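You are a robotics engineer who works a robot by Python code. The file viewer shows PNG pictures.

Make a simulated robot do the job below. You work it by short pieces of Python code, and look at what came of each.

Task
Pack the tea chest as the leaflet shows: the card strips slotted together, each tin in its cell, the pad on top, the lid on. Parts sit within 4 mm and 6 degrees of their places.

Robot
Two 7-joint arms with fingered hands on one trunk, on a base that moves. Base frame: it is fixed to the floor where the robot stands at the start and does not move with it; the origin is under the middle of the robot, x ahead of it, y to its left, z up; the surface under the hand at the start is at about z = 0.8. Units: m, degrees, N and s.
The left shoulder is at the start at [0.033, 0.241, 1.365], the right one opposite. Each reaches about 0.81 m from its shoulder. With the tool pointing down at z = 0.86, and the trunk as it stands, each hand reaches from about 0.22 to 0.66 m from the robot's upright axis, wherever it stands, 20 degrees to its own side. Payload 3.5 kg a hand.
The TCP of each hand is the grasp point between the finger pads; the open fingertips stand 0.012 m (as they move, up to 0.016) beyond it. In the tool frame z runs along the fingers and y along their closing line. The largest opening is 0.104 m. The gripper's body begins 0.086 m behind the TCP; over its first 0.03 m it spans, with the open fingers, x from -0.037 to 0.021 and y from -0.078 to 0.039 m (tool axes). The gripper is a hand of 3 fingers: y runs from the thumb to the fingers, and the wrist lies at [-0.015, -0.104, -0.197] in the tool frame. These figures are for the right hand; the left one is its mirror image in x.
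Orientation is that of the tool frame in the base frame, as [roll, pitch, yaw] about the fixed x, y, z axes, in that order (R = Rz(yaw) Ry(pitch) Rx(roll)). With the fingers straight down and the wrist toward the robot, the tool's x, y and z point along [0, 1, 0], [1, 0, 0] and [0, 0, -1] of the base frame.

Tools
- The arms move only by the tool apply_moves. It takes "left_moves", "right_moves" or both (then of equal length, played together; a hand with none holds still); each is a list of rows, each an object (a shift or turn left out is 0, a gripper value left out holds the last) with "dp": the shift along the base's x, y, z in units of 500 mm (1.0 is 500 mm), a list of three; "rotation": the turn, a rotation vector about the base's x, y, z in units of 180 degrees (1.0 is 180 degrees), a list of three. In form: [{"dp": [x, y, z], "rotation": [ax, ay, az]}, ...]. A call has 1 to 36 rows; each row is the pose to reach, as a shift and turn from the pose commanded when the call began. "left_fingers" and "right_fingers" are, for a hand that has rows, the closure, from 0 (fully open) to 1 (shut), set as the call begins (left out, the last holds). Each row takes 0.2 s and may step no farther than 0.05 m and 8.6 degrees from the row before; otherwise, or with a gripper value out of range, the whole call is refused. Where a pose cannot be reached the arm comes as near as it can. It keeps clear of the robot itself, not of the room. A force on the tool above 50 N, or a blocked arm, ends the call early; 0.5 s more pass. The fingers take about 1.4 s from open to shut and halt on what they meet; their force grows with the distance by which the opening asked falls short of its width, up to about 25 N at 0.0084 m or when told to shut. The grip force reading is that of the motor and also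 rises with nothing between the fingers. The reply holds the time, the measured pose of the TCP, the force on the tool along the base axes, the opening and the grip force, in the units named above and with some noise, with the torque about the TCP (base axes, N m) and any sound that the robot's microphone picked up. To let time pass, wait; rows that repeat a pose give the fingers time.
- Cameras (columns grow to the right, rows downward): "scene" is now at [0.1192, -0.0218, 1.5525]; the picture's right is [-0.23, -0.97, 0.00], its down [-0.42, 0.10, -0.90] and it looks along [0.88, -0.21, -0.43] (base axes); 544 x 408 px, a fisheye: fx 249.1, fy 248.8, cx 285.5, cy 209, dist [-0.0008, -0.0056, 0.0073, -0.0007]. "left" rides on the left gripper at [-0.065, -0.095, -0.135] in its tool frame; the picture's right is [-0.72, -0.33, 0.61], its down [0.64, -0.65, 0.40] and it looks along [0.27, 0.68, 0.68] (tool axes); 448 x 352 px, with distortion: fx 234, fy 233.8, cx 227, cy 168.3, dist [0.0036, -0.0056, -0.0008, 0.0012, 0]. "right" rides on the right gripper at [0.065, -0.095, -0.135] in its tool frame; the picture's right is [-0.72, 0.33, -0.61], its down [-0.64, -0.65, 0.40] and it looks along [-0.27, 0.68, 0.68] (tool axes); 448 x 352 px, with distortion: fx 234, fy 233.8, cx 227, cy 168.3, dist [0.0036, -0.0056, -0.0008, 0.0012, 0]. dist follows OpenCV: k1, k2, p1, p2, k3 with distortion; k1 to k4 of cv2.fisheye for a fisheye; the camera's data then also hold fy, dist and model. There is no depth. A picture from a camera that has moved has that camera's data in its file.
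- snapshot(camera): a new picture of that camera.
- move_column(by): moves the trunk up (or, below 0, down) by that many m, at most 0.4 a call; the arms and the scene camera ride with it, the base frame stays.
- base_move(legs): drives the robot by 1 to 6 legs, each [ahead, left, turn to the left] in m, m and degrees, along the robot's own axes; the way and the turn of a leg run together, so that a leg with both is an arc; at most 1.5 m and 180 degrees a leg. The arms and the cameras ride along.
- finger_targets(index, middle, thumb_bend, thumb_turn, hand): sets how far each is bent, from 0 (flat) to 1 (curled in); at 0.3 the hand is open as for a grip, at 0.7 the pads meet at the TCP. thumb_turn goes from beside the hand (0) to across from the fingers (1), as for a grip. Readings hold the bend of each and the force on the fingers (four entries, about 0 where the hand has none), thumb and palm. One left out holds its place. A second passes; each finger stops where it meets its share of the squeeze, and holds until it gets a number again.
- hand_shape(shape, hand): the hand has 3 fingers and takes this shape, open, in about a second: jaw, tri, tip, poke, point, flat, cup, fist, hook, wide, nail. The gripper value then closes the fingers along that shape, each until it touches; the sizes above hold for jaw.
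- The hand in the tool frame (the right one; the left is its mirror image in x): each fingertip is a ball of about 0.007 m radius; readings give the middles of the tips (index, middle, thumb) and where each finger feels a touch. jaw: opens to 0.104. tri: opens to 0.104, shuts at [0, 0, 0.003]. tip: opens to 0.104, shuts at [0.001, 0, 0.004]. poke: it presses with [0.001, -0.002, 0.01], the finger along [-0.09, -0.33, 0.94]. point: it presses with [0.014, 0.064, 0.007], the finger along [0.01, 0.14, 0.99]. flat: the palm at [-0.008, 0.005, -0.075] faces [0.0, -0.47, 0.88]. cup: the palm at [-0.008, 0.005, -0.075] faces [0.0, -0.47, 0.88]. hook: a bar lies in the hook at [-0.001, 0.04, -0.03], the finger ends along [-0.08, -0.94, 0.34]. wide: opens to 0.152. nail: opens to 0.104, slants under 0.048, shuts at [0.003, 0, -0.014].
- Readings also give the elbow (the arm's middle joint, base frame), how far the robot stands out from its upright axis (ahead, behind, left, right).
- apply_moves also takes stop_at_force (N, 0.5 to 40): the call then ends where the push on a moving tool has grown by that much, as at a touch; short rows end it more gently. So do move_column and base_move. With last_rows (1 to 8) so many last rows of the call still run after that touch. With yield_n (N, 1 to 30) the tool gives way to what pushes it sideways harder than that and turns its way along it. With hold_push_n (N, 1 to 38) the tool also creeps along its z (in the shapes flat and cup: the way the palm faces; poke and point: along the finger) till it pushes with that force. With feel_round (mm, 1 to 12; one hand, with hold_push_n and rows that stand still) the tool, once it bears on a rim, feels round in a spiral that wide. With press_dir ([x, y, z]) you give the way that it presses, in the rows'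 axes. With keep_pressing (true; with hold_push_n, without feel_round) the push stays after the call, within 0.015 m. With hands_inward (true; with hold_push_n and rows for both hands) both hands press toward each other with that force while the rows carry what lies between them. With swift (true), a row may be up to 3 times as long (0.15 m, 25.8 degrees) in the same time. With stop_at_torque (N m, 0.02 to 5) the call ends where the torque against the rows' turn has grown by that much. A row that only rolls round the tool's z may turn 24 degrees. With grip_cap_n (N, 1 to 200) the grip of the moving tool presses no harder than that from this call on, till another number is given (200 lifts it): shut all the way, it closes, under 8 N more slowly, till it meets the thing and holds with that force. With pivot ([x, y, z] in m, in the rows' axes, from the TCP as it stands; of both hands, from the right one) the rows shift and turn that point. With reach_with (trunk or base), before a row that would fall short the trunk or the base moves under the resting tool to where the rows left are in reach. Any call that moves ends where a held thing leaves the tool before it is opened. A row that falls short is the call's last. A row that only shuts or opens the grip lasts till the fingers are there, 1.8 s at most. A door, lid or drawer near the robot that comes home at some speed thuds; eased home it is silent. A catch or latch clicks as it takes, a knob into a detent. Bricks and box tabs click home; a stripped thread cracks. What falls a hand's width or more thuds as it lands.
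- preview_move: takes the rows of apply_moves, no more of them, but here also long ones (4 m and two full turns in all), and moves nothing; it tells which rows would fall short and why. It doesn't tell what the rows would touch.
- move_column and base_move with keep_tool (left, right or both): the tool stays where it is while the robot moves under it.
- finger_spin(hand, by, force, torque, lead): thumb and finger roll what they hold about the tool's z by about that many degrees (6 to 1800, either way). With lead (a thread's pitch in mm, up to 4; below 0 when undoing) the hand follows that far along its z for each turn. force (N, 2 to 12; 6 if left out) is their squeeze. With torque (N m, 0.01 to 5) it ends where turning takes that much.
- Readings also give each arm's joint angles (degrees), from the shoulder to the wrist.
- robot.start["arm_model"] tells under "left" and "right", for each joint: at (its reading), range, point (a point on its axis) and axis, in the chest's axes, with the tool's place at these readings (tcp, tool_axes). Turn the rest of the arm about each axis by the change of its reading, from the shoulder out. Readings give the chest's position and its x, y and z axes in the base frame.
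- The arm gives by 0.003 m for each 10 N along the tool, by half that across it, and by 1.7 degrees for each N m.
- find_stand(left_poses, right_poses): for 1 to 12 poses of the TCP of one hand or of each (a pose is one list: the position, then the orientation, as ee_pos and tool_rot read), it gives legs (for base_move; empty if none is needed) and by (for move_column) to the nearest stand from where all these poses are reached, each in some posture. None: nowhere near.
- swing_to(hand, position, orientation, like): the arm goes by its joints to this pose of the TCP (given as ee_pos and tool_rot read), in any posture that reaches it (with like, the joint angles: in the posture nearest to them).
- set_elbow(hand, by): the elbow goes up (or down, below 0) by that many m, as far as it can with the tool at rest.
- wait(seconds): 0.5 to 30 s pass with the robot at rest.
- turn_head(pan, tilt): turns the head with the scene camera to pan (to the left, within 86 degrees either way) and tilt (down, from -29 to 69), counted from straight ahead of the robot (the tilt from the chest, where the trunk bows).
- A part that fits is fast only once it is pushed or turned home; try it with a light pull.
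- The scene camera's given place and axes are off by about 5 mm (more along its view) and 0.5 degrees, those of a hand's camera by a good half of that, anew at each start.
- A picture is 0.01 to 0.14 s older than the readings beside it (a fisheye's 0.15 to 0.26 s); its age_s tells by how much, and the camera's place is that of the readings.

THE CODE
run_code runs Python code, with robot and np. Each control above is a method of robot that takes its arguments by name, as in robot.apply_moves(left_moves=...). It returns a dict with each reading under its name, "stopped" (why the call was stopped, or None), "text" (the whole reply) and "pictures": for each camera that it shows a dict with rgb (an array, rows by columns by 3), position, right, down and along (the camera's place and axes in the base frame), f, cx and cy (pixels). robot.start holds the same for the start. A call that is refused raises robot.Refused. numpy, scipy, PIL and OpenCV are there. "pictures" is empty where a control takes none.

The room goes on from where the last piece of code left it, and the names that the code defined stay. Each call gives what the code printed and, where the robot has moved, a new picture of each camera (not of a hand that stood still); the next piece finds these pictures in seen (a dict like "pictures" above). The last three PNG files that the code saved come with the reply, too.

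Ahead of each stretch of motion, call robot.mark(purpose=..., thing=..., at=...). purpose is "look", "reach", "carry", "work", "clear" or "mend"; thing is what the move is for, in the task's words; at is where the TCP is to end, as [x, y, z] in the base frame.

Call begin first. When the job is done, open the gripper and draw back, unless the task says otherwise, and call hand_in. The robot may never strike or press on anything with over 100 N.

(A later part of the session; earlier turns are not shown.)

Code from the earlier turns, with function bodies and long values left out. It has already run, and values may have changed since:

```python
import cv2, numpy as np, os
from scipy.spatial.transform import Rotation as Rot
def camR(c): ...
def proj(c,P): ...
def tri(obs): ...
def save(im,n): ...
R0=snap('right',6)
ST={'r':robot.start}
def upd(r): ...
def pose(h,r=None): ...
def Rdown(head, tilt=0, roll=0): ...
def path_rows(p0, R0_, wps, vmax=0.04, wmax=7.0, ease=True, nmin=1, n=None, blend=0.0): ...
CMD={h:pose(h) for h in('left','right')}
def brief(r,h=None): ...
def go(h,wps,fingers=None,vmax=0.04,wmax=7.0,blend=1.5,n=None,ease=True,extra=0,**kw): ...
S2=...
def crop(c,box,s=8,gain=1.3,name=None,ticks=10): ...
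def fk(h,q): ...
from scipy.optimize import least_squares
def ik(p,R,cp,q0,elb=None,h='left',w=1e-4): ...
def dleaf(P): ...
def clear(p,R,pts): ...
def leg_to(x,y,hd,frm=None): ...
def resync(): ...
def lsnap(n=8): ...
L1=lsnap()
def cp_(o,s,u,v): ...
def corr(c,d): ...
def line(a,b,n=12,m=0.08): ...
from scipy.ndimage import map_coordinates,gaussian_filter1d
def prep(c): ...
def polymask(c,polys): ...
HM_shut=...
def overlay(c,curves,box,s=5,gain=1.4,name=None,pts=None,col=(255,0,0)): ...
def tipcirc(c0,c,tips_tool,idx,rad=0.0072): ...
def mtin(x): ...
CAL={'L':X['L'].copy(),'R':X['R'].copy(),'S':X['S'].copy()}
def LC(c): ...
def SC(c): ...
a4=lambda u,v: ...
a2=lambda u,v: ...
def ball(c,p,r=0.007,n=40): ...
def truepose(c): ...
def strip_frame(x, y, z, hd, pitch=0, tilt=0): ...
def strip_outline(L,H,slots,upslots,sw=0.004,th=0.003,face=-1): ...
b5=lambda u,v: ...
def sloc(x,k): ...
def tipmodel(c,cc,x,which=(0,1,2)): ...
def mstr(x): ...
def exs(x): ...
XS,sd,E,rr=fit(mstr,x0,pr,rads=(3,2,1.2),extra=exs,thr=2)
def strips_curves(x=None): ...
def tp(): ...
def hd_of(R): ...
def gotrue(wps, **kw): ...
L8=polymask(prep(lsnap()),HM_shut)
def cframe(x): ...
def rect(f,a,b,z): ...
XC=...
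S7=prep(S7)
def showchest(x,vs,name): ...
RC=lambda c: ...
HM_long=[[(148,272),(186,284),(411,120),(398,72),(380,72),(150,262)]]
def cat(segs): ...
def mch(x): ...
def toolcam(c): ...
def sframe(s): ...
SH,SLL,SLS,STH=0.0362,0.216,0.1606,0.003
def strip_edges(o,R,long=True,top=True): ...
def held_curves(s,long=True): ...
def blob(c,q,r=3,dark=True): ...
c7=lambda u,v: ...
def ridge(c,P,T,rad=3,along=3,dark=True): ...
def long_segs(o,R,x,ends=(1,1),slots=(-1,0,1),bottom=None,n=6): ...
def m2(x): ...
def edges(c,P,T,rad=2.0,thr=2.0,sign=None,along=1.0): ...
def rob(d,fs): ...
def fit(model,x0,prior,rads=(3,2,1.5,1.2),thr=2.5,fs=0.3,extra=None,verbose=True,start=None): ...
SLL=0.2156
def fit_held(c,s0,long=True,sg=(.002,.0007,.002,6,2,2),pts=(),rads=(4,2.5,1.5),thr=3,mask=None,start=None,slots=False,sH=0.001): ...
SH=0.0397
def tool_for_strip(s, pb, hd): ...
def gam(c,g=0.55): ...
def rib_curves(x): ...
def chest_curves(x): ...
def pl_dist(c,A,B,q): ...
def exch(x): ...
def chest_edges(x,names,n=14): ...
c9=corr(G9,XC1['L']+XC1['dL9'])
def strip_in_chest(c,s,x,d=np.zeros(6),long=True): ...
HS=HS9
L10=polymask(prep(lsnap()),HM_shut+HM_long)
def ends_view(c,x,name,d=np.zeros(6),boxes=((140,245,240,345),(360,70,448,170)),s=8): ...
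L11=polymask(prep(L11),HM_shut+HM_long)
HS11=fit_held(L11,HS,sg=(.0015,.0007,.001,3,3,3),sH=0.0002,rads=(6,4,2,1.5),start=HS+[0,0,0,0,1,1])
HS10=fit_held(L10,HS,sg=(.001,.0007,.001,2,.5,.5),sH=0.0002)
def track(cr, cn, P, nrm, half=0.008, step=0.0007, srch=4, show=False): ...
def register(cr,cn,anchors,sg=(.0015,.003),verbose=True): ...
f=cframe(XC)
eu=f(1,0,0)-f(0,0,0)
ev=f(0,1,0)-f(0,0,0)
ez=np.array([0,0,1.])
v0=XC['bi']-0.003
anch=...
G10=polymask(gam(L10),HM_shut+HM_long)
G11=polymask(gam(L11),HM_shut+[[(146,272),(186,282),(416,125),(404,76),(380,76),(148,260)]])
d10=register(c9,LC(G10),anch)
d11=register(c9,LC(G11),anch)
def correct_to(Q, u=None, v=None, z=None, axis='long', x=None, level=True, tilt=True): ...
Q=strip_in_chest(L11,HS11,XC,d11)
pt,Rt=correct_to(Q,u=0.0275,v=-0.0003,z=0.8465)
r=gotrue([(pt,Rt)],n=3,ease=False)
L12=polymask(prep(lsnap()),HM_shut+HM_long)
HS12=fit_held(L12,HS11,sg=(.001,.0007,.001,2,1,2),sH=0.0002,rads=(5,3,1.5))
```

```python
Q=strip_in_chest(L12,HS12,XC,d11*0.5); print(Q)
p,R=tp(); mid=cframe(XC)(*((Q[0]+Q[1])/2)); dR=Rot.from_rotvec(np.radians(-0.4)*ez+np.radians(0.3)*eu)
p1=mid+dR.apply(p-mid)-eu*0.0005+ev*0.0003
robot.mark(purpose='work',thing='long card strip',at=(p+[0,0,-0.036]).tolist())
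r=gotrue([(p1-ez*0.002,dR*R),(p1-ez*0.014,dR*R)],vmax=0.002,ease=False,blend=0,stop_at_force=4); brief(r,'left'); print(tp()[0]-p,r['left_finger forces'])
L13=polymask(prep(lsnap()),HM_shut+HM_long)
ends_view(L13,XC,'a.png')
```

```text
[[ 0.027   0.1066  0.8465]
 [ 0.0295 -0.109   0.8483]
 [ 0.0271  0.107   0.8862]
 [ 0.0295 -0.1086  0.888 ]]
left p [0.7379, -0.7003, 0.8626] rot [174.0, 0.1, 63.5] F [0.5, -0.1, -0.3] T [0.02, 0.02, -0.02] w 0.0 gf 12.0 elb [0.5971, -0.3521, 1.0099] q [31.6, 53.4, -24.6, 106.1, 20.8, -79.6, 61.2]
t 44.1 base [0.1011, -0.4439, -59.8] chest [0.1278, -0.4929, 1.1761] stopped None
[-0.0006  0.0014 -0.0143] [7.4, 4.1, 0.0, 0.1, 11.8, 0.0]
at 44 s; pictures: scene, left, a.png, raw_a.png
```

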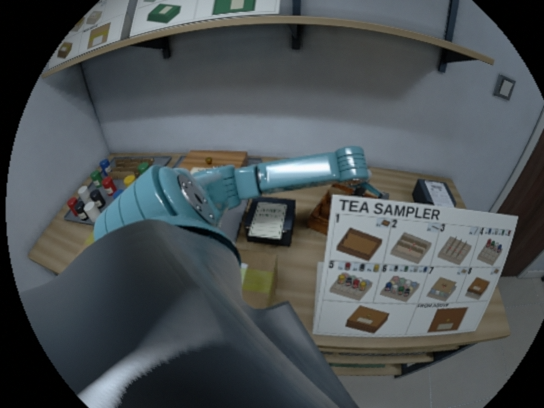

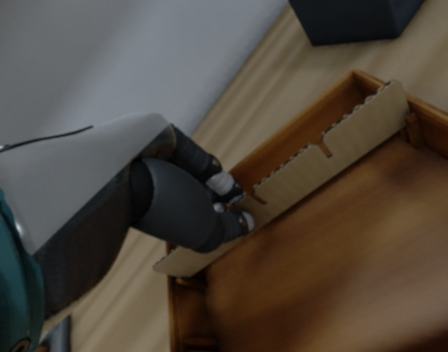

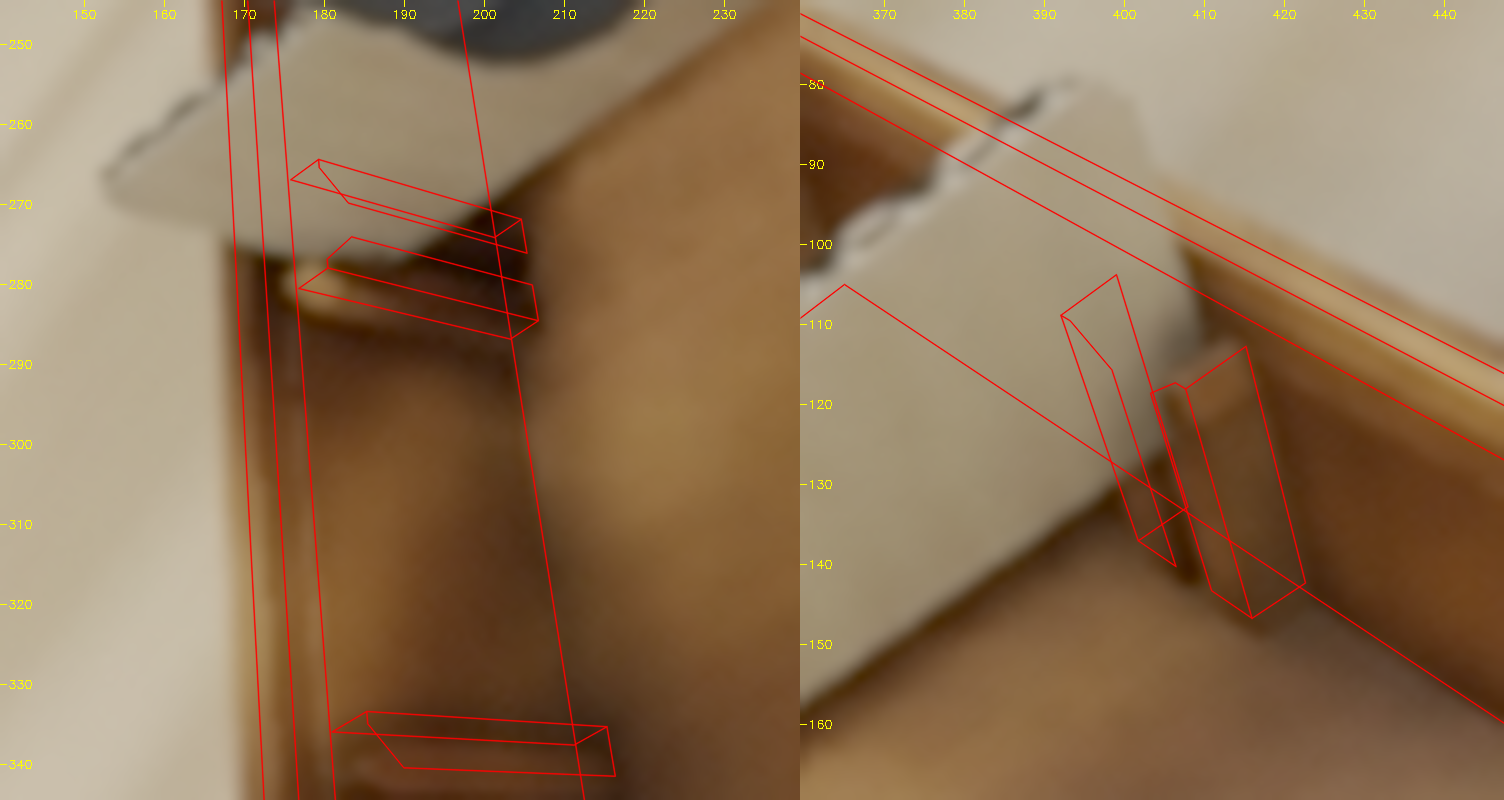

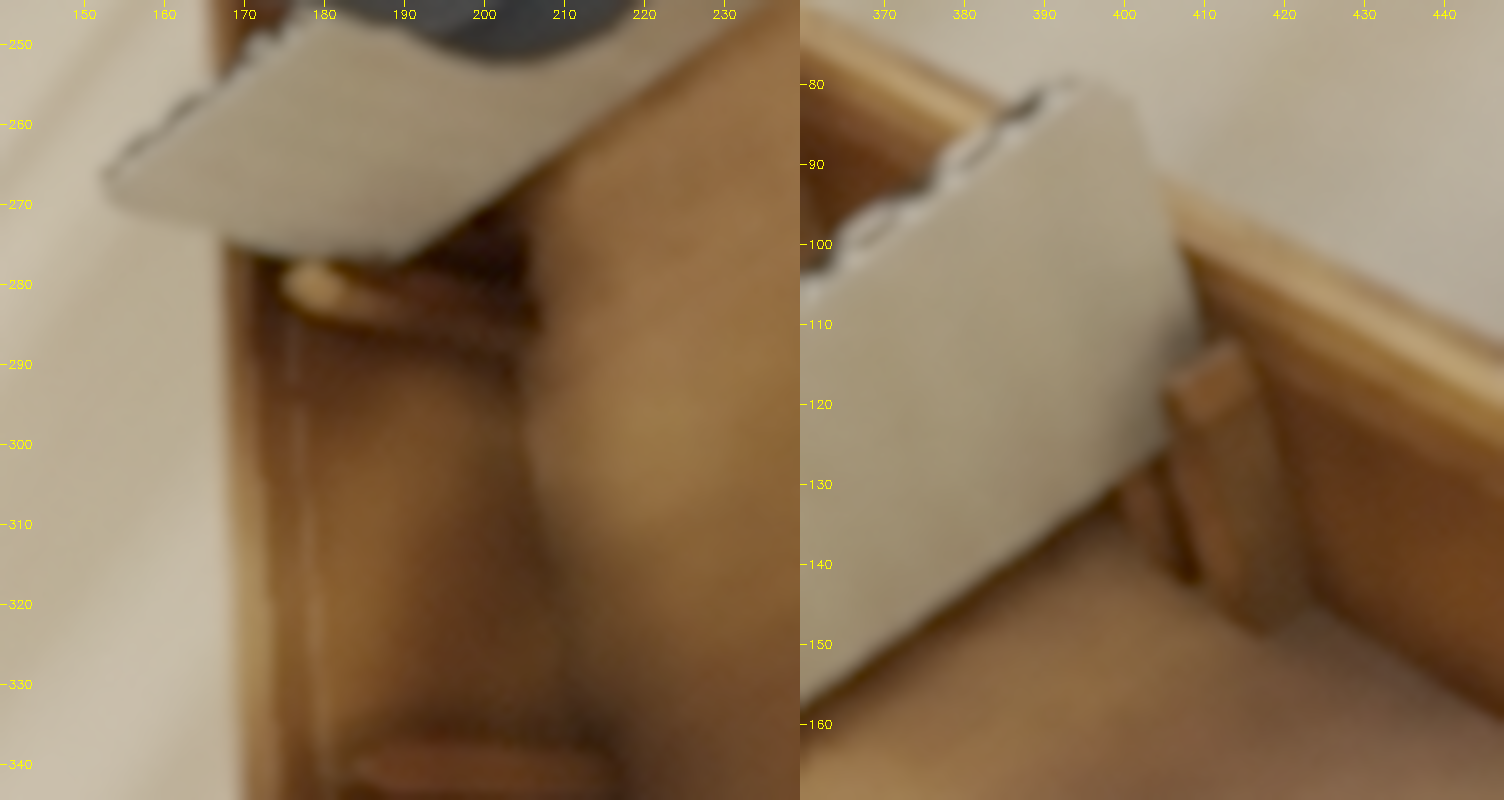

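```python
p,R=tp()
r=gotrue([(p-ez*0.029,R)],vmax=0.003,ease=False,stop_at_force=5); brief(r,'left'); print(tp()[0]-p,tp()[0],r['left_finger forces'])
L14=polymask(prep(lsnap()),HM_shut+HM_long)
crop(gam(L14,0.7),(130,20,448,352),4,1.3,'a.png')
print(strip_in_chest(L14,HS12,XC))
```

```text
NOTE: time_s: 46.9
left_ee_pos: [0.7381, -0.7, 0.8372]
left_tool_rot: [173.9, 0.2, 63.5]
left_ft_force: [0.6, -0.3, 2.3]
left_torque: [0.0, 0.03, 0.04]
left_grip_width: 0.0
left_finger_force: 11.7
left_shape: jaw
left_bend: [0.7, 0.7, 0.69, 1.0]
left_finger forces: [7.4, 4.2, 0.0, 0.0, 12.0, 0.1]
left_fingertips: [[-0.007, 0.0052, 0.0044], [0.012, 0.0057, 0.0043], [0.0002, -0.008, 0.0024]]
left_touch: [
left p [0.7381, -0.7, 0.8372] rot [173.9, 0.2, 63.5] F [0.6, -0.3, 2.3] T [0.0, 0.03, 0.04] w 0.0 gf 11.7 elb [0.5915, -0.3523, 0.9991] q [29.6, 52.0, -25.3, 103.8, 18.3, -76.3, 61.9]
t 46.9 base [0.1011, -0.4439, -59.8] chest [0.1277, -0.4929, 1.1761] stopped stopped in row 10 (left hand): the force on the tool changed by as much as was asked; the commanded pose now lies on the row's line, as far along as the tool got
[ 0.001  -0.0006 -0.0246] [ 0.7386 -0.6998  0.8379] [7.4, 4.2, 0.0, 0.0, 12.0, 0.1]
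[[ 0.0274  0.1078  0.8087]
 [ 0.0277 -0.1078  0.8092]
 [ 0.0271  0.1079  0.8484]
 [ 0.0275 -0.1077  0.8489]]
at 47 s; pictures: scene, left, a.png
```

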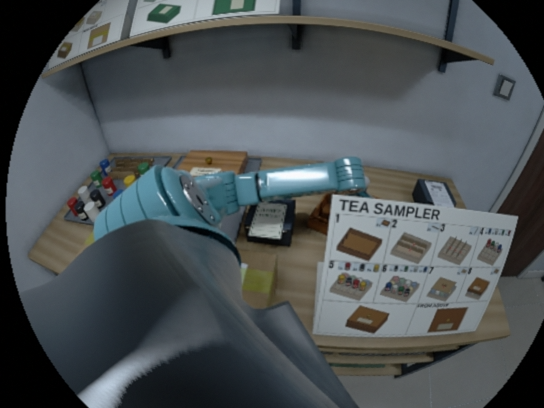

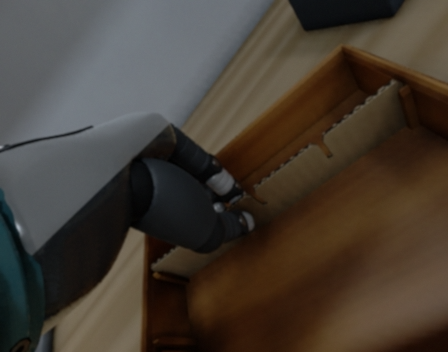

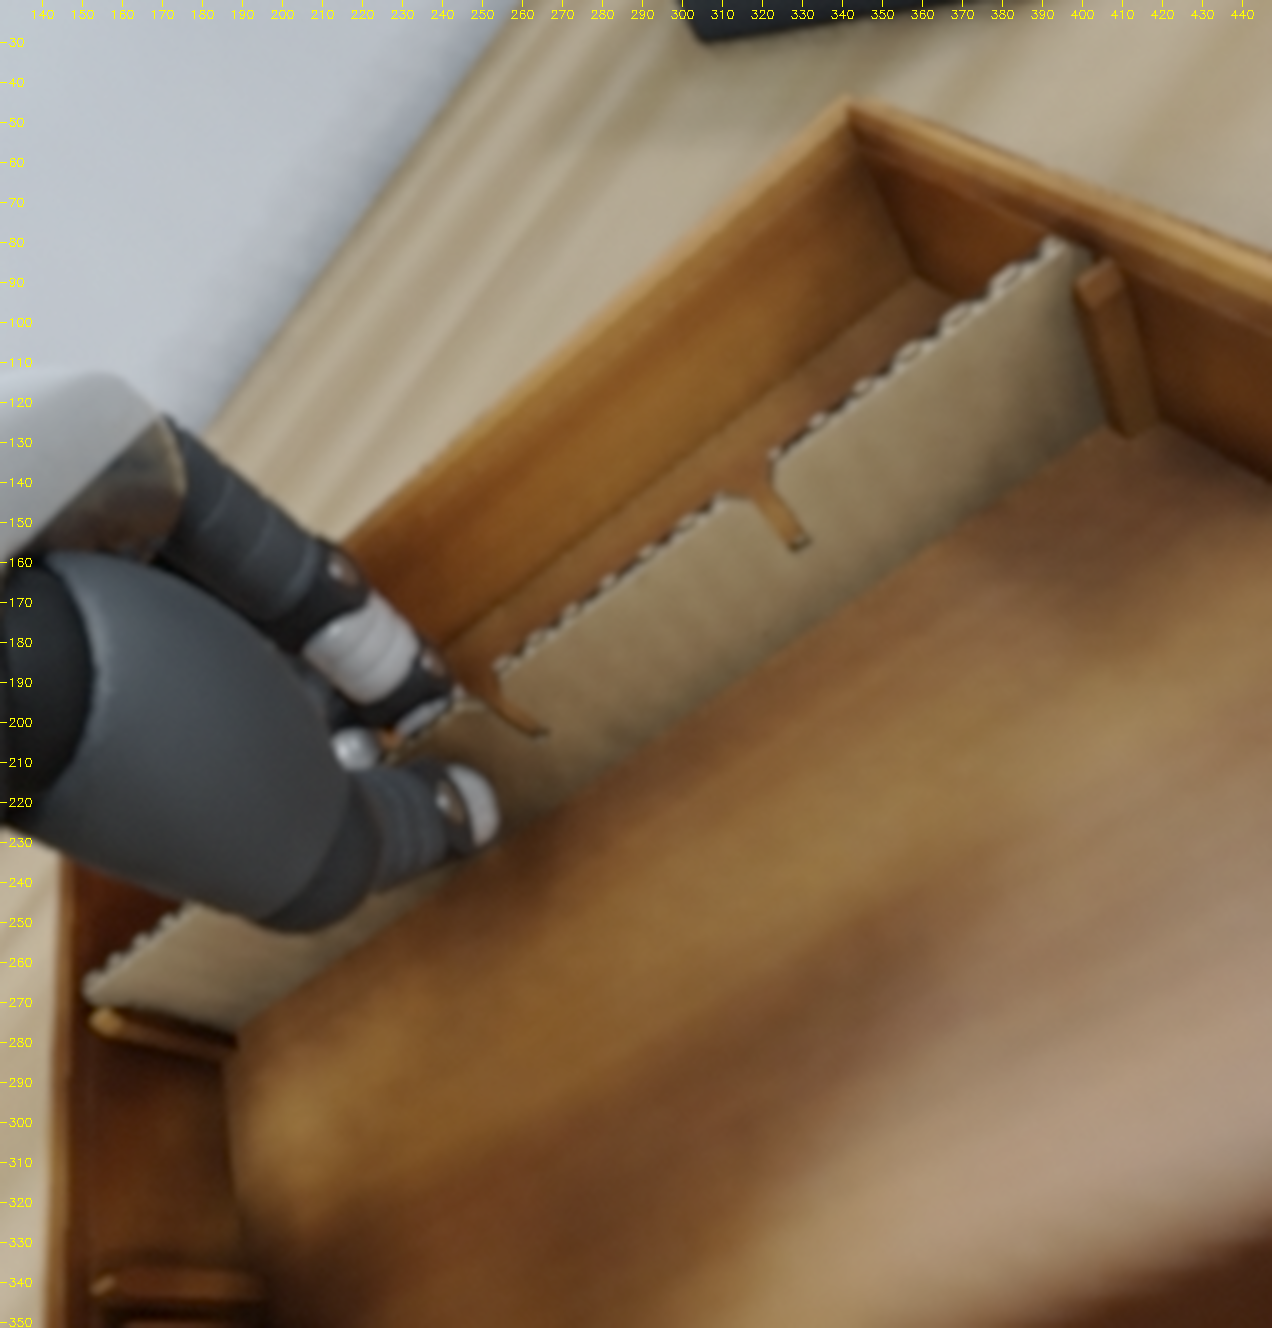

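```python
def release_up(wps,fingers,hold=2,**kw):
    p,R=CMD['left']; rows=[{}]*hold+path_rows(p,R,wps,**kw)
    r=upd(robot.apply_moves(left_moves=rows,left_fingers=fingers))
    if r['stopped']: print(r['text'][:600]); resync()
    else: CMD['left']=(np.array(wps[-1][0],float),wps[-1][1])
    return r
p,R=CMD['left']
wps=[(p+ez*0.035,R),(np.array([0.745,-0.675,0.95]),Rdown(-25))]
robot.mark(purpose='clear',thing='long card strip',at=wps[-1][0].tolist())
r=release_up(wps,0.86,vmax=0.03,blend=1); brief(r,'left')
L15=polymask(prep(lsnap()),HM_shut)
showchest(XC,[(LC(gam(L15,0.7)),(200,60,448,352),5)],'a.png'); crop(gam(L15,0.7),(200,60,448,352),5,1.3,'b.png')
```

```text
left p [0.7445, -0.6742, 0.951] rot [-179.8, 0.1, 65.1] F [0.1, 0.0, 0.3] T [0.0, 0.01, -0.01] w 0.0147 gf 0.0 elb [0.6206, -0.3595, 1.0482] q [40.5, 57.9, -17.8, 108.5, 35.9, -94.3, 54.4]
t 49.7 base [0.1011, -0.4439, -59.8] chest [0.1278, -0.4929, 1.1761] stopped None
at 50 s; pictures: scene, left, a.png, b.png
```

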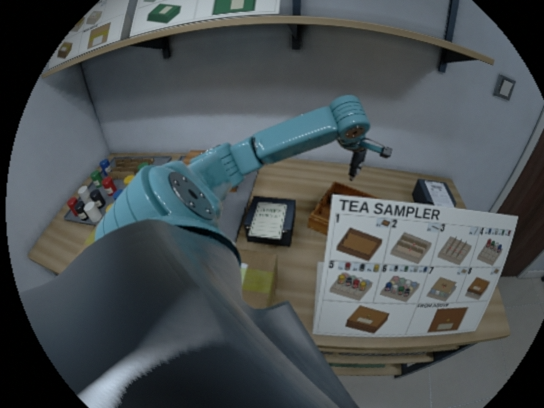

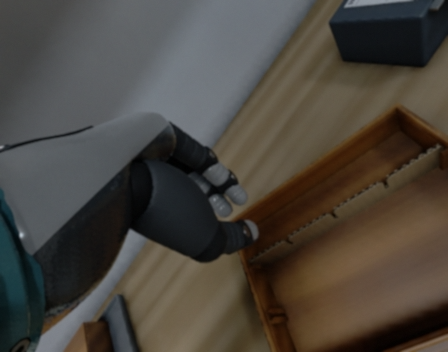

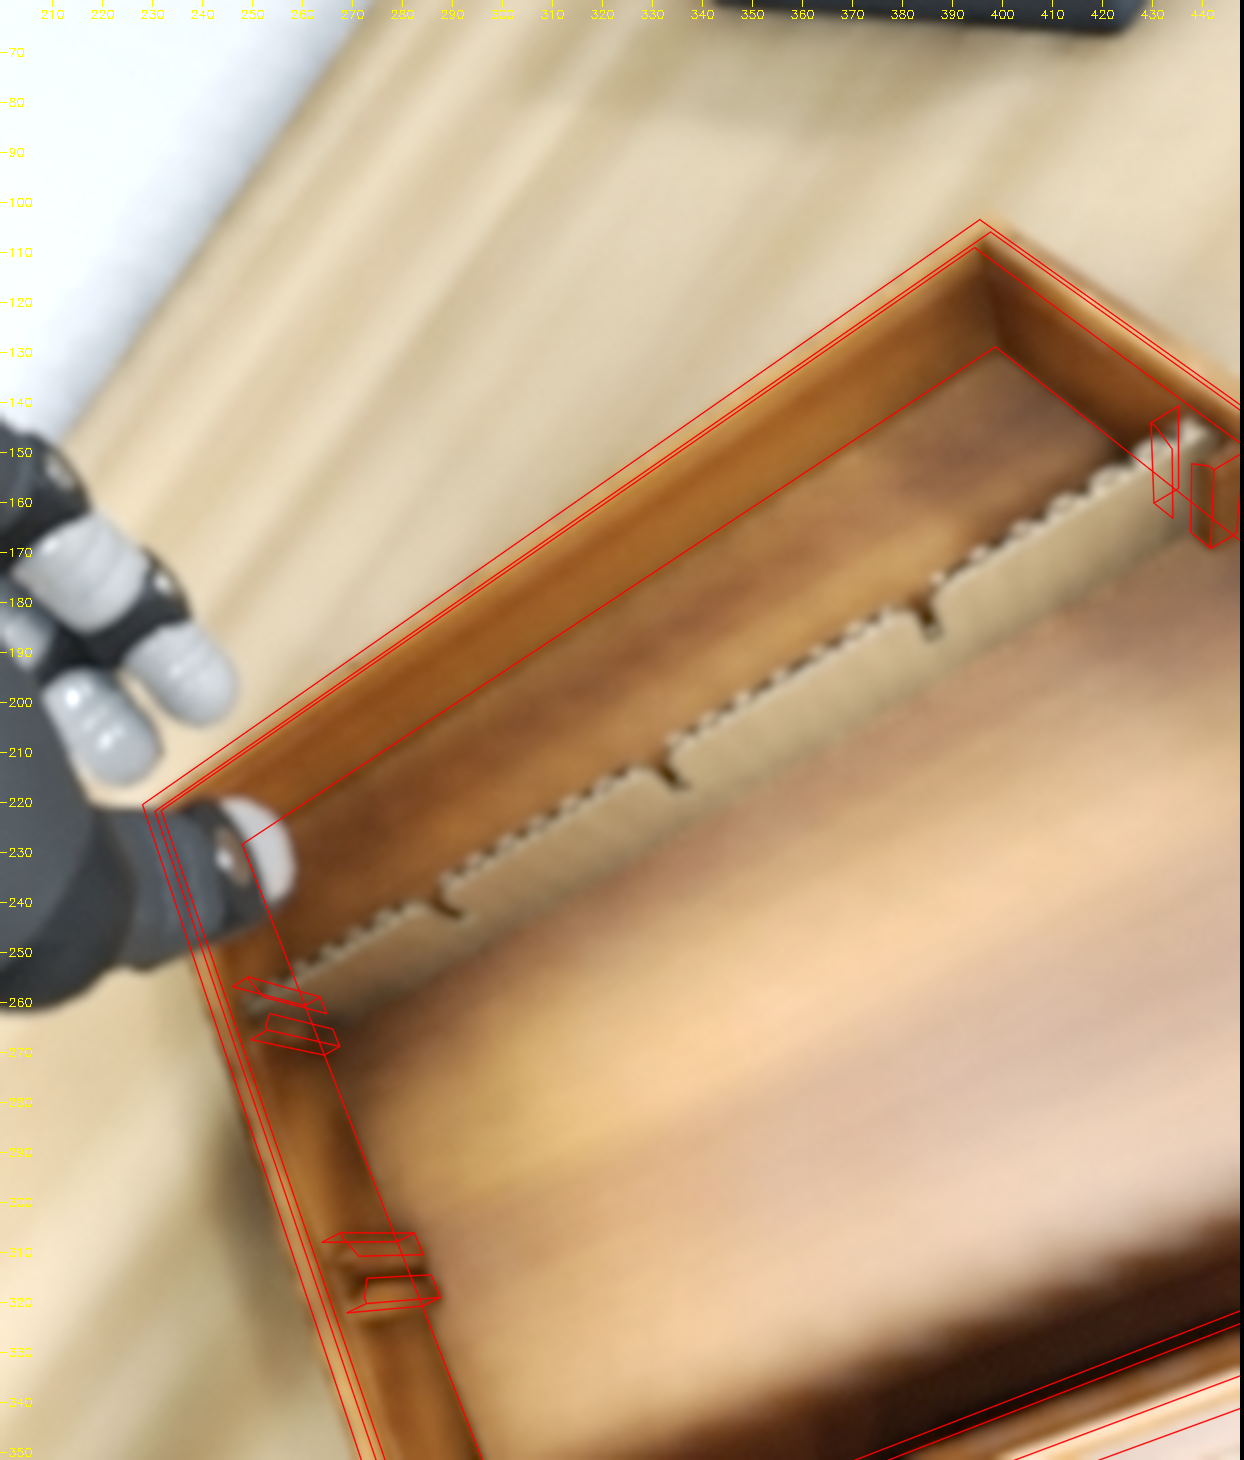

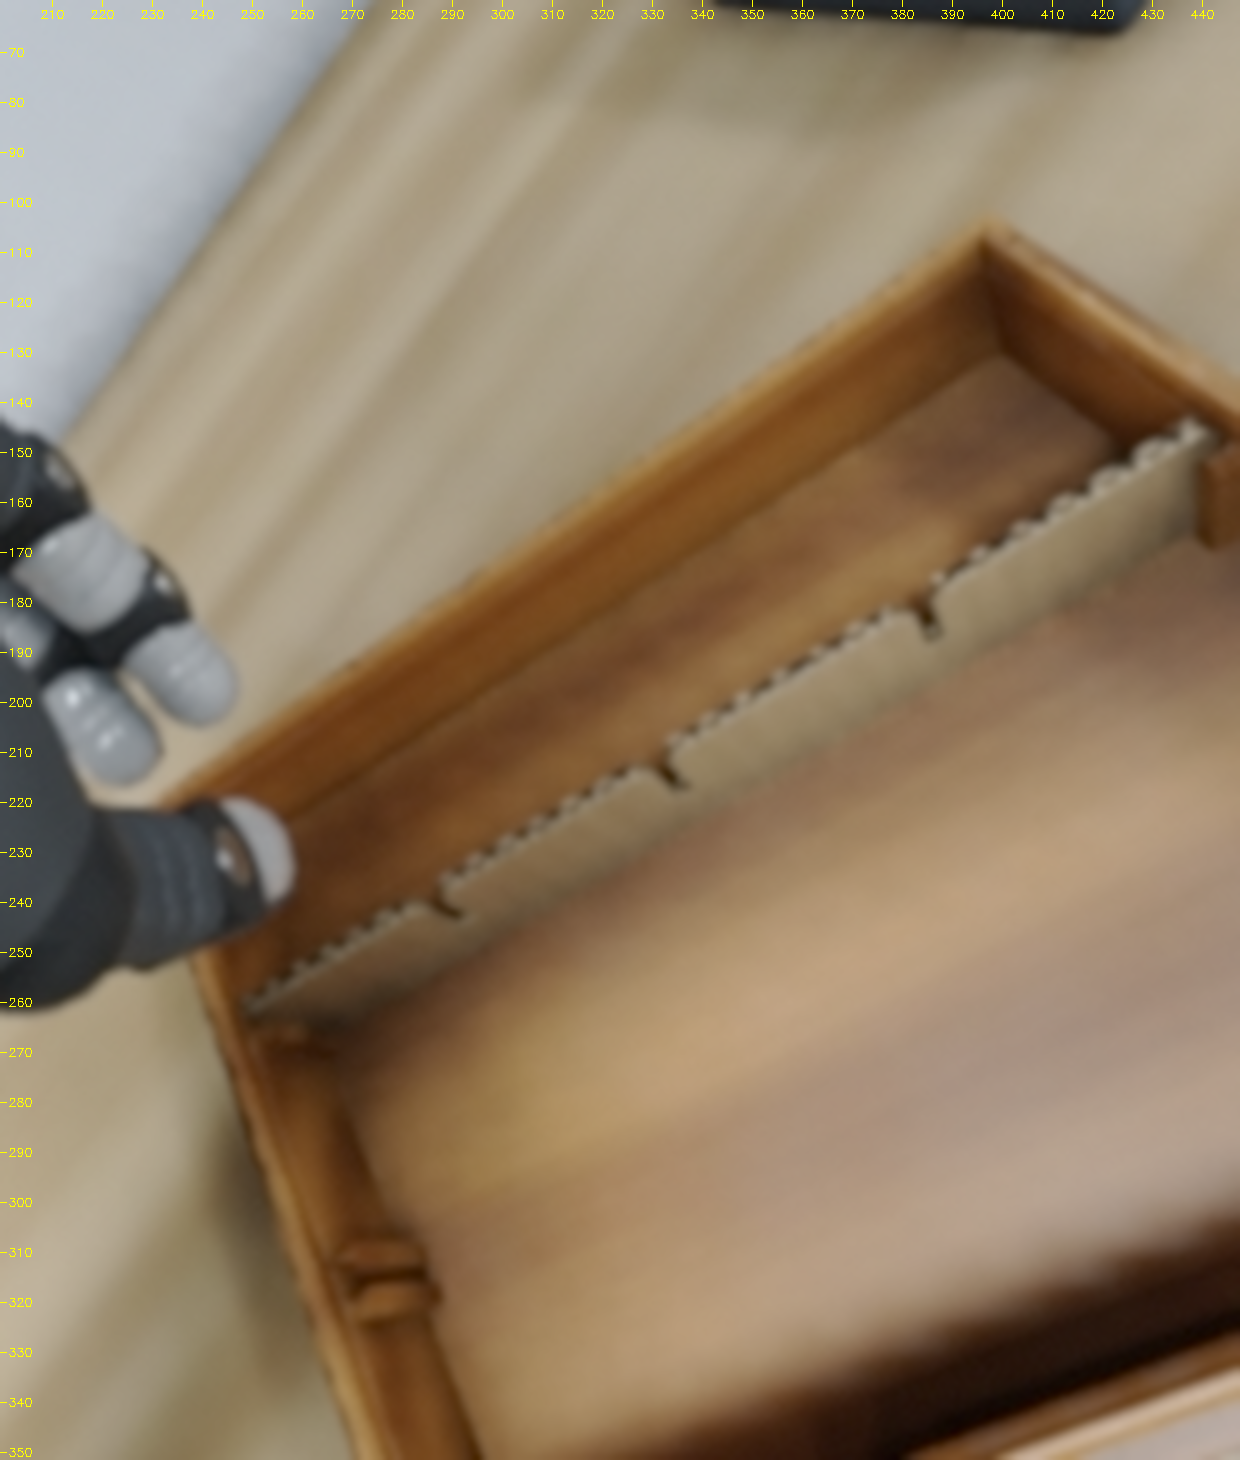

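```python
def armnow(r):
    cp=(np.array(r['chest position']),np.array(r['chest axes']).T); p,Rm,pts,axs=fk('left',r['left_joint angles'])
    return cp,cp[0]+pts@cp[1].T,axs@cp[1].T
cp,pts_,axs=armnow(L8['rd'])
print('wrist',pts_[5],'axis',axs[5])
cur=[]
for hl in(-0.05,-0.04,0.04,0.05):
    a=axs[5]; u=np.cross(a,ez); u/=np.linalg.norm(u); v=np.cross(a,u); t=np.linspace(0,2*np.pi,40)
    cur.append(pts_[5]+a*hl+0.035*(np.outer(np.cos(t),u)+np.outer(np.sin(t),v)))
overlay(SC(S7),cur,(230,70,400,200),7,1.2,'a.png')
print('TL',tri([(SC(S7),np.array([332,193.7])),(SC(S2),np.array([341.3,165.5])),(LC(L1),np.array([246,53])),(RC(R0),np.array([360,318.3]))]))
print('TR',tri([(SC(S7),np.array([517,216])),(SC(S2),np.array([413.8,141.5]))]))
HS0=np.array([-0.0205,-0.0005,-0.0108,6,0,1.7])
cp,_,_=armnow(ST['r'])
for zb in(0.809,0.853,0.88,0.92):
    pt,Rt=tool_for_strip(HS0,cframe(XC)(-0.0275,0,zb),XC['c'][2])
    q,e,ea,pts=ik(pt,Rt,cp,np.array(ST['r']['left_joint angles']),elb=1.0+(zb-.809)*0.45); a=cp[1]@fk('left',q)[3][5]
    u=np.cross(a,ez); u/=np.linalg.norm(u); v=np.cross(a,u)
    print(zb,q.round(0),pts[5],clear(pt,Rt,pts),'housing',min(dleaf(pts[5]+a*hl+0.036*(np.outer(np.cos(t),u)+np.outer(np.sin(t),v))).min() for hl in(-.045,0,.045)))
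```

```text
wrist [ 0.6712 -0.6009  1.1571] axis [-0.8507 -0.253  -0.4607]
TL (array([ 0.5264, -0.5774,  1.0658]), [array([ 0. , -0.2]), array([0.2, 0.7]), array([-0.3,  0.2]), array([ 1.2, -0.5])])
TR (array([ 0.4831, -0.9917,  1.0691]), [array([ 0.3, -1. ]), array([0. , 0.5])])
0.809 [ 21.  55. -23. 116.  16. -81.  68.] [ 0.5866 -0.6033  1.0232] {'up': np.float64(0.213), 'fore': np.float64(0.083), 'wr': np.float64(0.084), 'cam': np.float64(0.097)} housing 0.033054400718302006
0.853 [ 26.  58. -22. 120.  22. -87.  68.] [ 0.5866 -0.6033  1.0672] {'up': np.float64(0.211), 'fore': np.float64(0.069), 'wr': np.float64(0.069), 'cam': np.float64(0.077)} housing 0.013180671598037277
0.88 [ 29.  60. -22. 122.  26. -90.  67.] [ 0.5866 -0.6033  1.0942] {'up': np.float64(0.209), 'fore': np.float64(0.07), 'wr': np.float64(0.071), 'cam': np.float64(0.065)} housing 0.018513901688694673
0.92 [ 36.  62. -22. 124.  31. -95.  66.] [ 0.5866 -0.6033  1.1342] {'up': np.float64(0.206), 'fore': np.float64(0.085), 'wr': np.float64(0.09), 'cam': np.float64(0.051)} housing 0.042326845438367004
at 50 s; pictures: a.png
```

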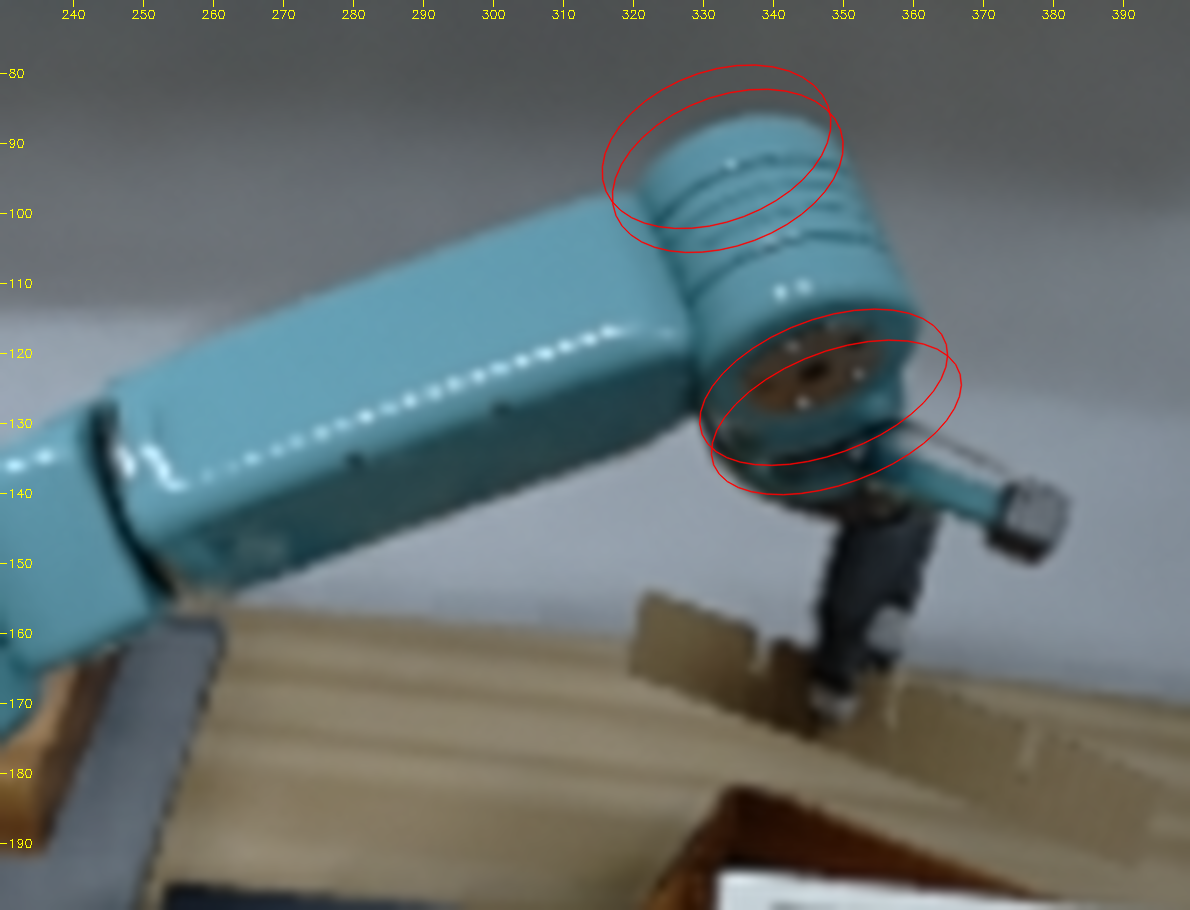

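```python
LTL=np.array([0.526,-0.575,1.068]); LBL=np.array([0.386,-0.564,0.803])
def drive(x,y,hd):
    lg=leg_to(x,y,hd); r=upd(robot.base_move(legs=[lg])); resync()
    if r['stopped']: print(r['text'][:800])
    return r
TH=-4.08
STR={k:np.array(XS['p'+k][:2]) for k in('S1','S2','S3','LF','LB')}
pg,Rg=tool_for_strip(HS0,np.r_[STR['LF'],0.8039],TH); print(pg,Rg.as_euler('xyz',degrees=True))
robot.mark(purpose='reach',thing='long card strip',at=(pg+ez*0.033).tolist())
r=drive(0.135,0.0,-60); brief(r,'left')
r=gotrue([(np.array([0.90,0.05,0.945]),Rdown(-10,4)),(pg+[-0.015,-0.005,0.075],Rg),(pg+ez*0.033,Rg)],fingers=0.885,blend=2); brief(r,'left'); print(tp()[0]-pg-ez*0.033)
L16=polymask(prep(lsnap()),HM_shut)
def tray_curves(ks):
    cur=[]
    for k in ks:
        o,R=strip_frame(*STR[k],0.8039+SH,TH)
        cur.append(o+R.apply(strip_outline(SLS,SH,[-.0275,.0275],False,0.0032) if k[0]=='S' else strip_outline(SLL,SH,[-.055,0,.055],True,0.0032)))
    return cur
overlay(LC(L16),tray_curves(['LF','S3','S2']),(150,80,448,352),4,1.8,'a.png')
```

```text
[0.9946 0.196  0.8329] [174.0009   0.0889  87.6169]
left p [0.7779, -0.2282, 0.9516] rot [-179.8, 0.0, 65.1] F [0.3, -0.4, -0.4] T [0.02, 0.02, 0.0] w 0.0147 gf 0.0 elb [0.6532, 0.0878, 1.0465] q [40.5, 57.9, -17.8, 108.5, 35.9, -94.3, 54.4]
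t 52.5 base [0.1343, -0.0004, -59.8] chest [0.1617, -0.0472, 1.1762] stopped None
left p [0.9937, 0.1958, 0.8643] rot [174.1, -0.1, 87.6] F [0.6, 0.2, -0.2] T [0.01, -0.01, 0.02] w 0.0128 gf 0.0 elb [0.592, 0.224, 1.0321] q [-12.6, 56.8, 55.7, 61.1, 45.3, -55.1, 4.3]
t 56.5 base [0.1367, -0.0001, -59.7] chest [0.1622, -0.0457, 1.1757] stopped None
[-0.0003  0.0011 -0.0015]
at 57 s; pictures: scene, right, left, a.png
```

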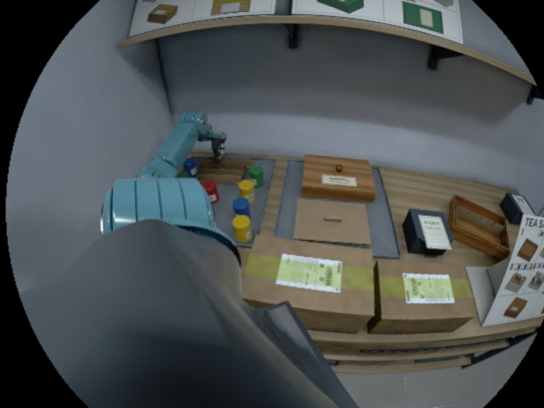

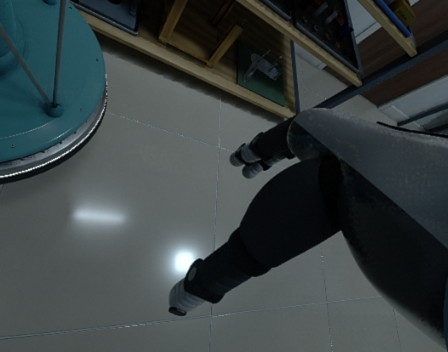

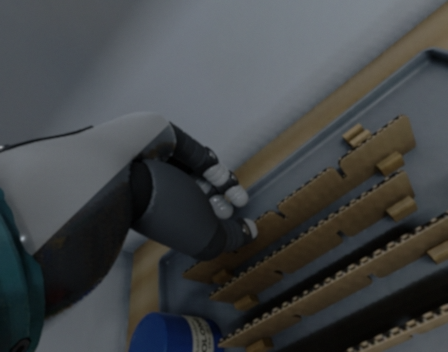

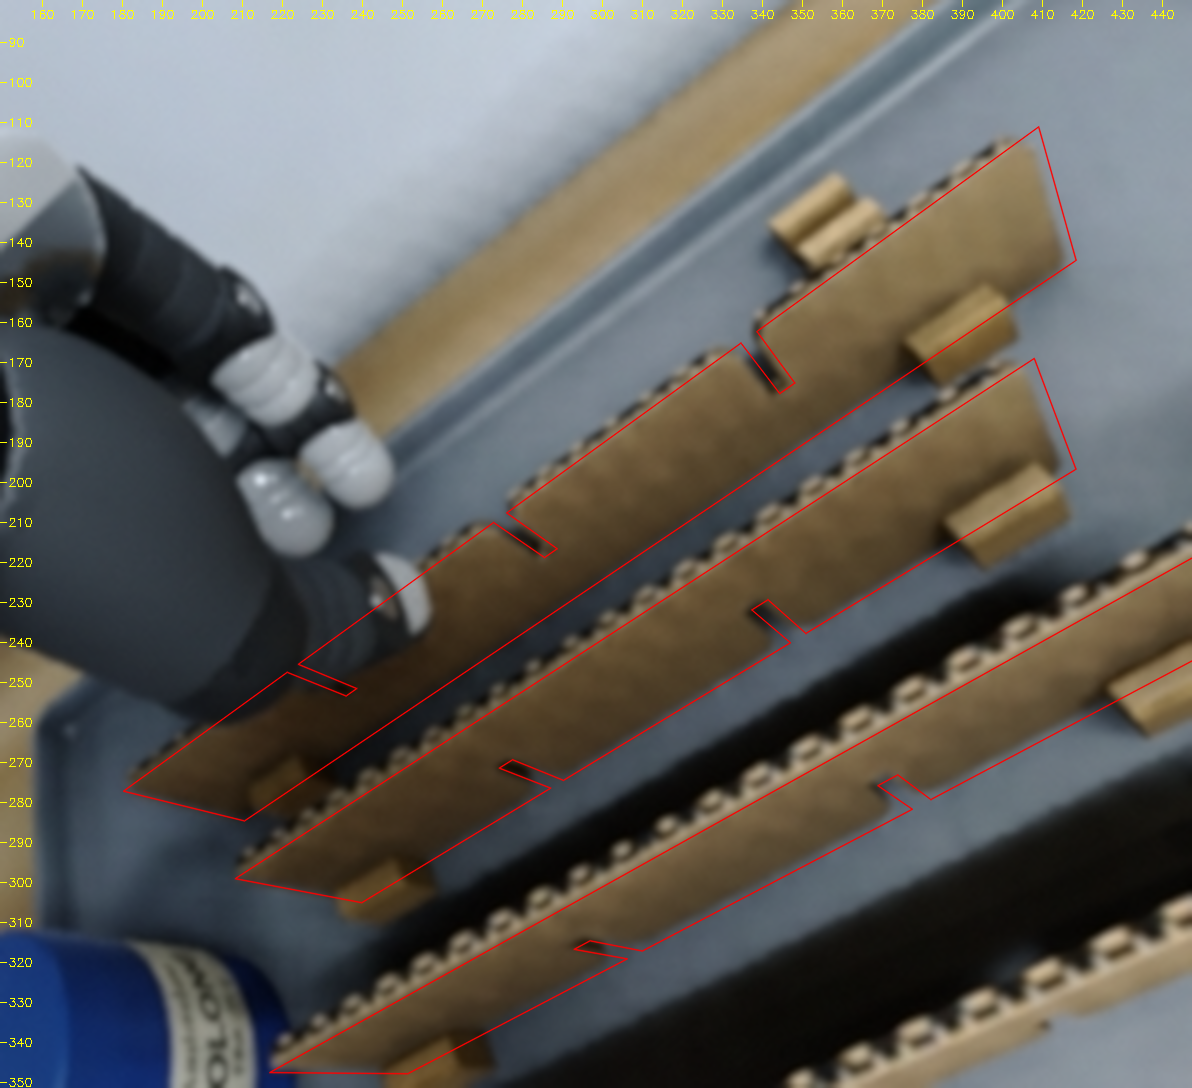

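```python
def short_segs(o,R,L=None,H=None,ends=(1,1),slots=(-.5,.5),bottom=((-.052,-.035),(-.02,.02),(.035,.052)),n=5,face=-1):
    L=L or SLS;H=H or SH; f=lambda a,b:o+R.apply([face*STH/2,a,b]); segs=[]
    if ends[0]: segs.append(line(f(-L/2,0),f(-L/2,-H*0.7),n,0.2))
    if ends[1]: segs.append(line(f(L/2,0),f(L/2,-H*0.8),n,0.2))
    for s in slots:
        for sg_ in(-1,1): segs.append(line(f(s*0.055+sg_*0.0016,-H+0.008),f(s*0.055+sg_*0.0016,-H+0.015),3,0))
    for a,b in bottom: segs.append(line(f(a,-H),f(b,-H),4))
    return segs
XL=dict(LL=SLL,H=SH,pitch=0.055,sw=0.0032,sd=SH-0.0209)
def reg(c,PT,sg=(.002,.003),rads=(4,2.5,1.5),thr=2.5,w=0.7):
    X_,sd,E,rr=fit(lambda x:[(corr(c,CAL['L']+x['d']),*PT,w)],dict(d=np.zeros(6)),dict(d=[sg[0]]*3+[sg[1]]*3),rads=rads,thr=thr,fs=0.4)
    reg.E=E[0][0][E[0][2]]; return X_['d']
def regpose(c,d):
    cc=corr(c,CAL['L']+d); tc=toolcam(c); M=camR(cc)@camR(tc).T; return cc['position']-M@tc['position'],Rot.from_matrix(M)
def tray_segs(ks):
    segs=[]
    for k in ks:
        o,R=strip_frame(*STR[k],0.8039+SH,TH)
        segs+=short_segs(o,R) if k[0]=='S' else long_segs(o,R,XL,(1,1),(-1,0),[(-.07,0),(0,.06)])
    return cat(segs)
d=reg(L16,tray_segs(['LF','S3','S2'])); pr_,Rr_=regpose(L16,d)
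print(d,'reg',pr_,'cam',truepose(L16)[0],'read',pose('left')[0],'cmd',CMD['left'][0],'want',pg+ez*0.033,np.degrees((Rr_*Rg.inv()).as_rotvec()))
overlay(corr(L16,CAL['L']+d),tray_curves(['LF','S3','S2']),(150,80,448,352),4,1.8,'a.png',pts=reg.E)
def gofrom(pn,Rn,wps,**kw):
    pc,Rc=CMD['left']
    return go('left',[(pc+np.array(w[0])-pn,w[1]*Rn.inv()*Rc) for w in wps],**kw)
```

```text
n 103 med|r| 0.158 cost 15.5
[ 0.     -0.0008 -0.0017 -0.0006  0.0012 -0.0007] reg [0.9933 0.196  0.8656] cam [0.9942 0.1971 0.8644] read [0.9937 0.1958 0.8643] cmd [0.993  0.1963 0.8662] want [0.9946 0.196  0.8659] [ 0.1005  0.0703 -0.0495]
at 57 s; pictures: a.png
```

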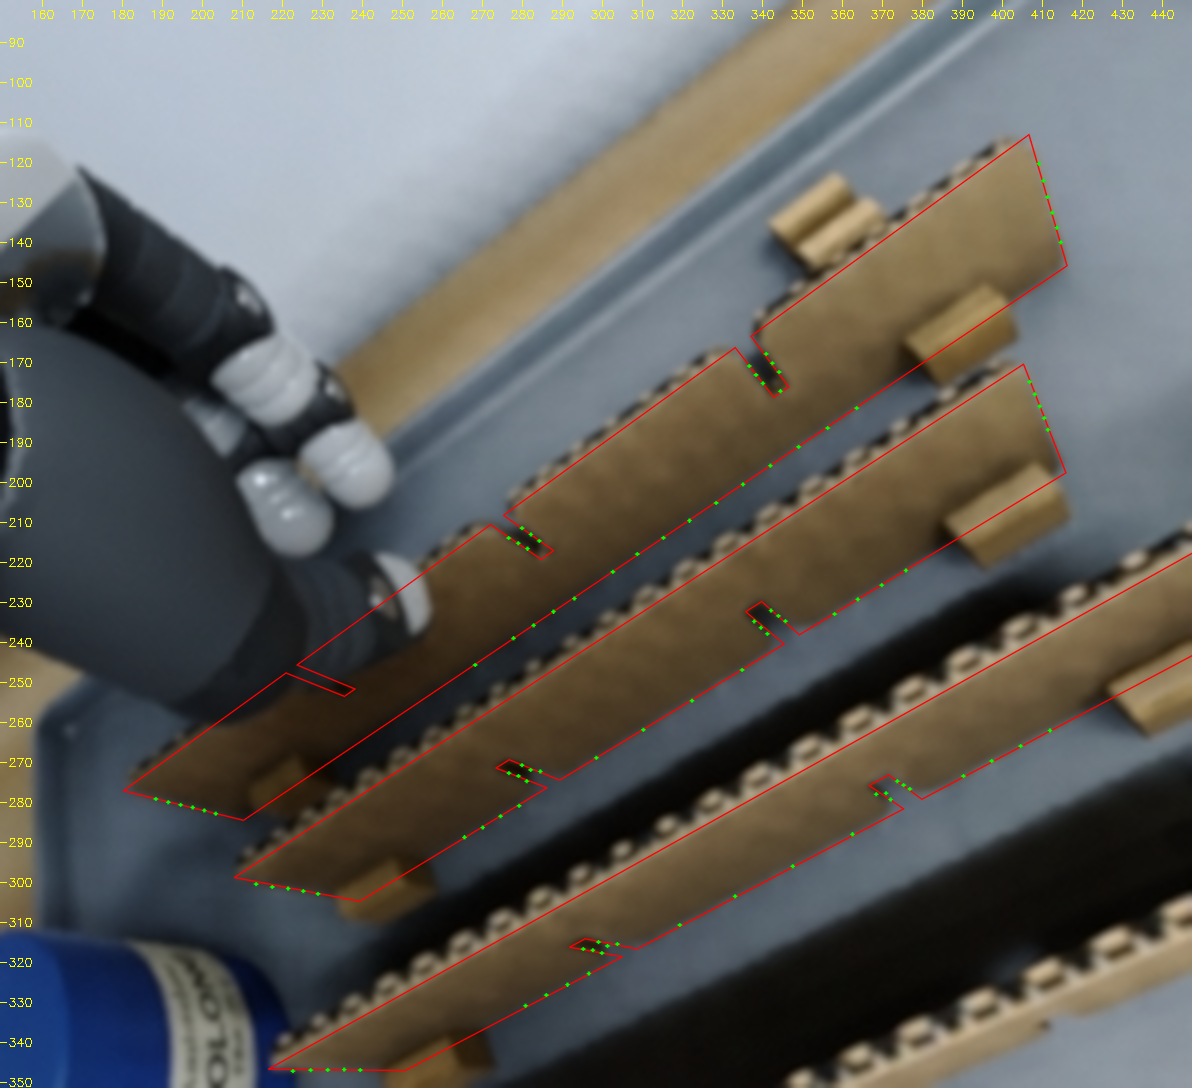

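```python
robot.mark(purpose='reach',thing='long card strip',at=pg.tolist())
r=gofrom(pr_,Rr_,[(pg+ez*0.018,Rg),(pg,Rg)],vmax=0.008,blend=0,stop_at_force=4); brief(r,'left')
if not r['stopped']:
    r=upd(robot.apply_moves(left_moves=[{}],left_fingers=1.0,grip_cap_n=14)); brief(r,'left'); print(r['left_fingertips'],r['left_finger forces'])
    if r['left_finger forces'][4]>5:
        p,R=CMD['left']
        wps=[(p+[0,0,0.03],R),(p+[-0.005,-0.005,0.085],R),(np.array([0.89,0.02,0.96]),Rdown(-15,6)),(np.array([0.785,-0.225,0.955]),Rdown(-27,6))]
        robot.mark(purpose='carry',thing='long card strip',at=wps[-1][0].tolist())
        r=go('left',wps[:1],vmax=0.012); 
        r=go('left',wps[1:],blend=2); brief(r,'left');print(r['left_fingertips'],r['left_finger forces'])
```

```text
left p [0.994, 0.1974, 0.832] rot [174.2, 0.0, 87.5] F [-0.2, -0.4, -0.6] T [0.02, -0.03, 0.03] w 0.0128 gf 0.1 elb [0.5902, 0.2136, 1.0233] q [-9.3, 55.7, 51.5, 56.2, 45.6, -50.1, 2.2]
t 58.4 base [0.1368, -0.0001, -59.7] chest [0.1622, -0.0457, 1.1757] stopped None
left p [0.9941, 0.1974, 0.8323] rot [174.1, 0.0, 87.6] F [-0.5, -0.6, -0.7] T [-0.01, 0.0, 0.0] w 0.0012 gf 14.1 elb [0.5902, 0.2136, 1.0233] q [-9.4, 55.7, 51.5, 56.3, 45.6, -50.1, 2.3]
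t 59.8 base [0.1367, -0.0001, -59.7] chest [0.1622, -0.0457, 1.1757] stopped None
[[-0.0068, 0.0052, 0.0044], [0.0107, 0.0051, 0.0035], [-0.0014, -0.0067, 0.0017]] [7.7, 4.0, 0.0, 0.0, 11.7, 0.0]
left p [0.7859, -0.2242, 0.9525] rot [174.0, -0.3, 63.2] F [0.1, -0.1, -0.7] T [0.02, 0.01, 0.01] w 0.0 gf 13.8 elb [0.6507, 0.108, 1.0494] q [35.1, 60.9, -16.1, 112.4, 32.4, -88.2, 55.7]
t 64.8 base [0.1368, -0.0001, -59.7] chest [0.1605, -0.0451, 1.176] stopped None
[[-0.0046, 0.0045, 0.0037], [0.011, 0.0052, 0.0047], [-0.0014, -0.0067, 0.0017]] [8.1, 3.5, 0.0, 0.0, 11.8, 0.1]
at 65 s; pictures: scene, left
```

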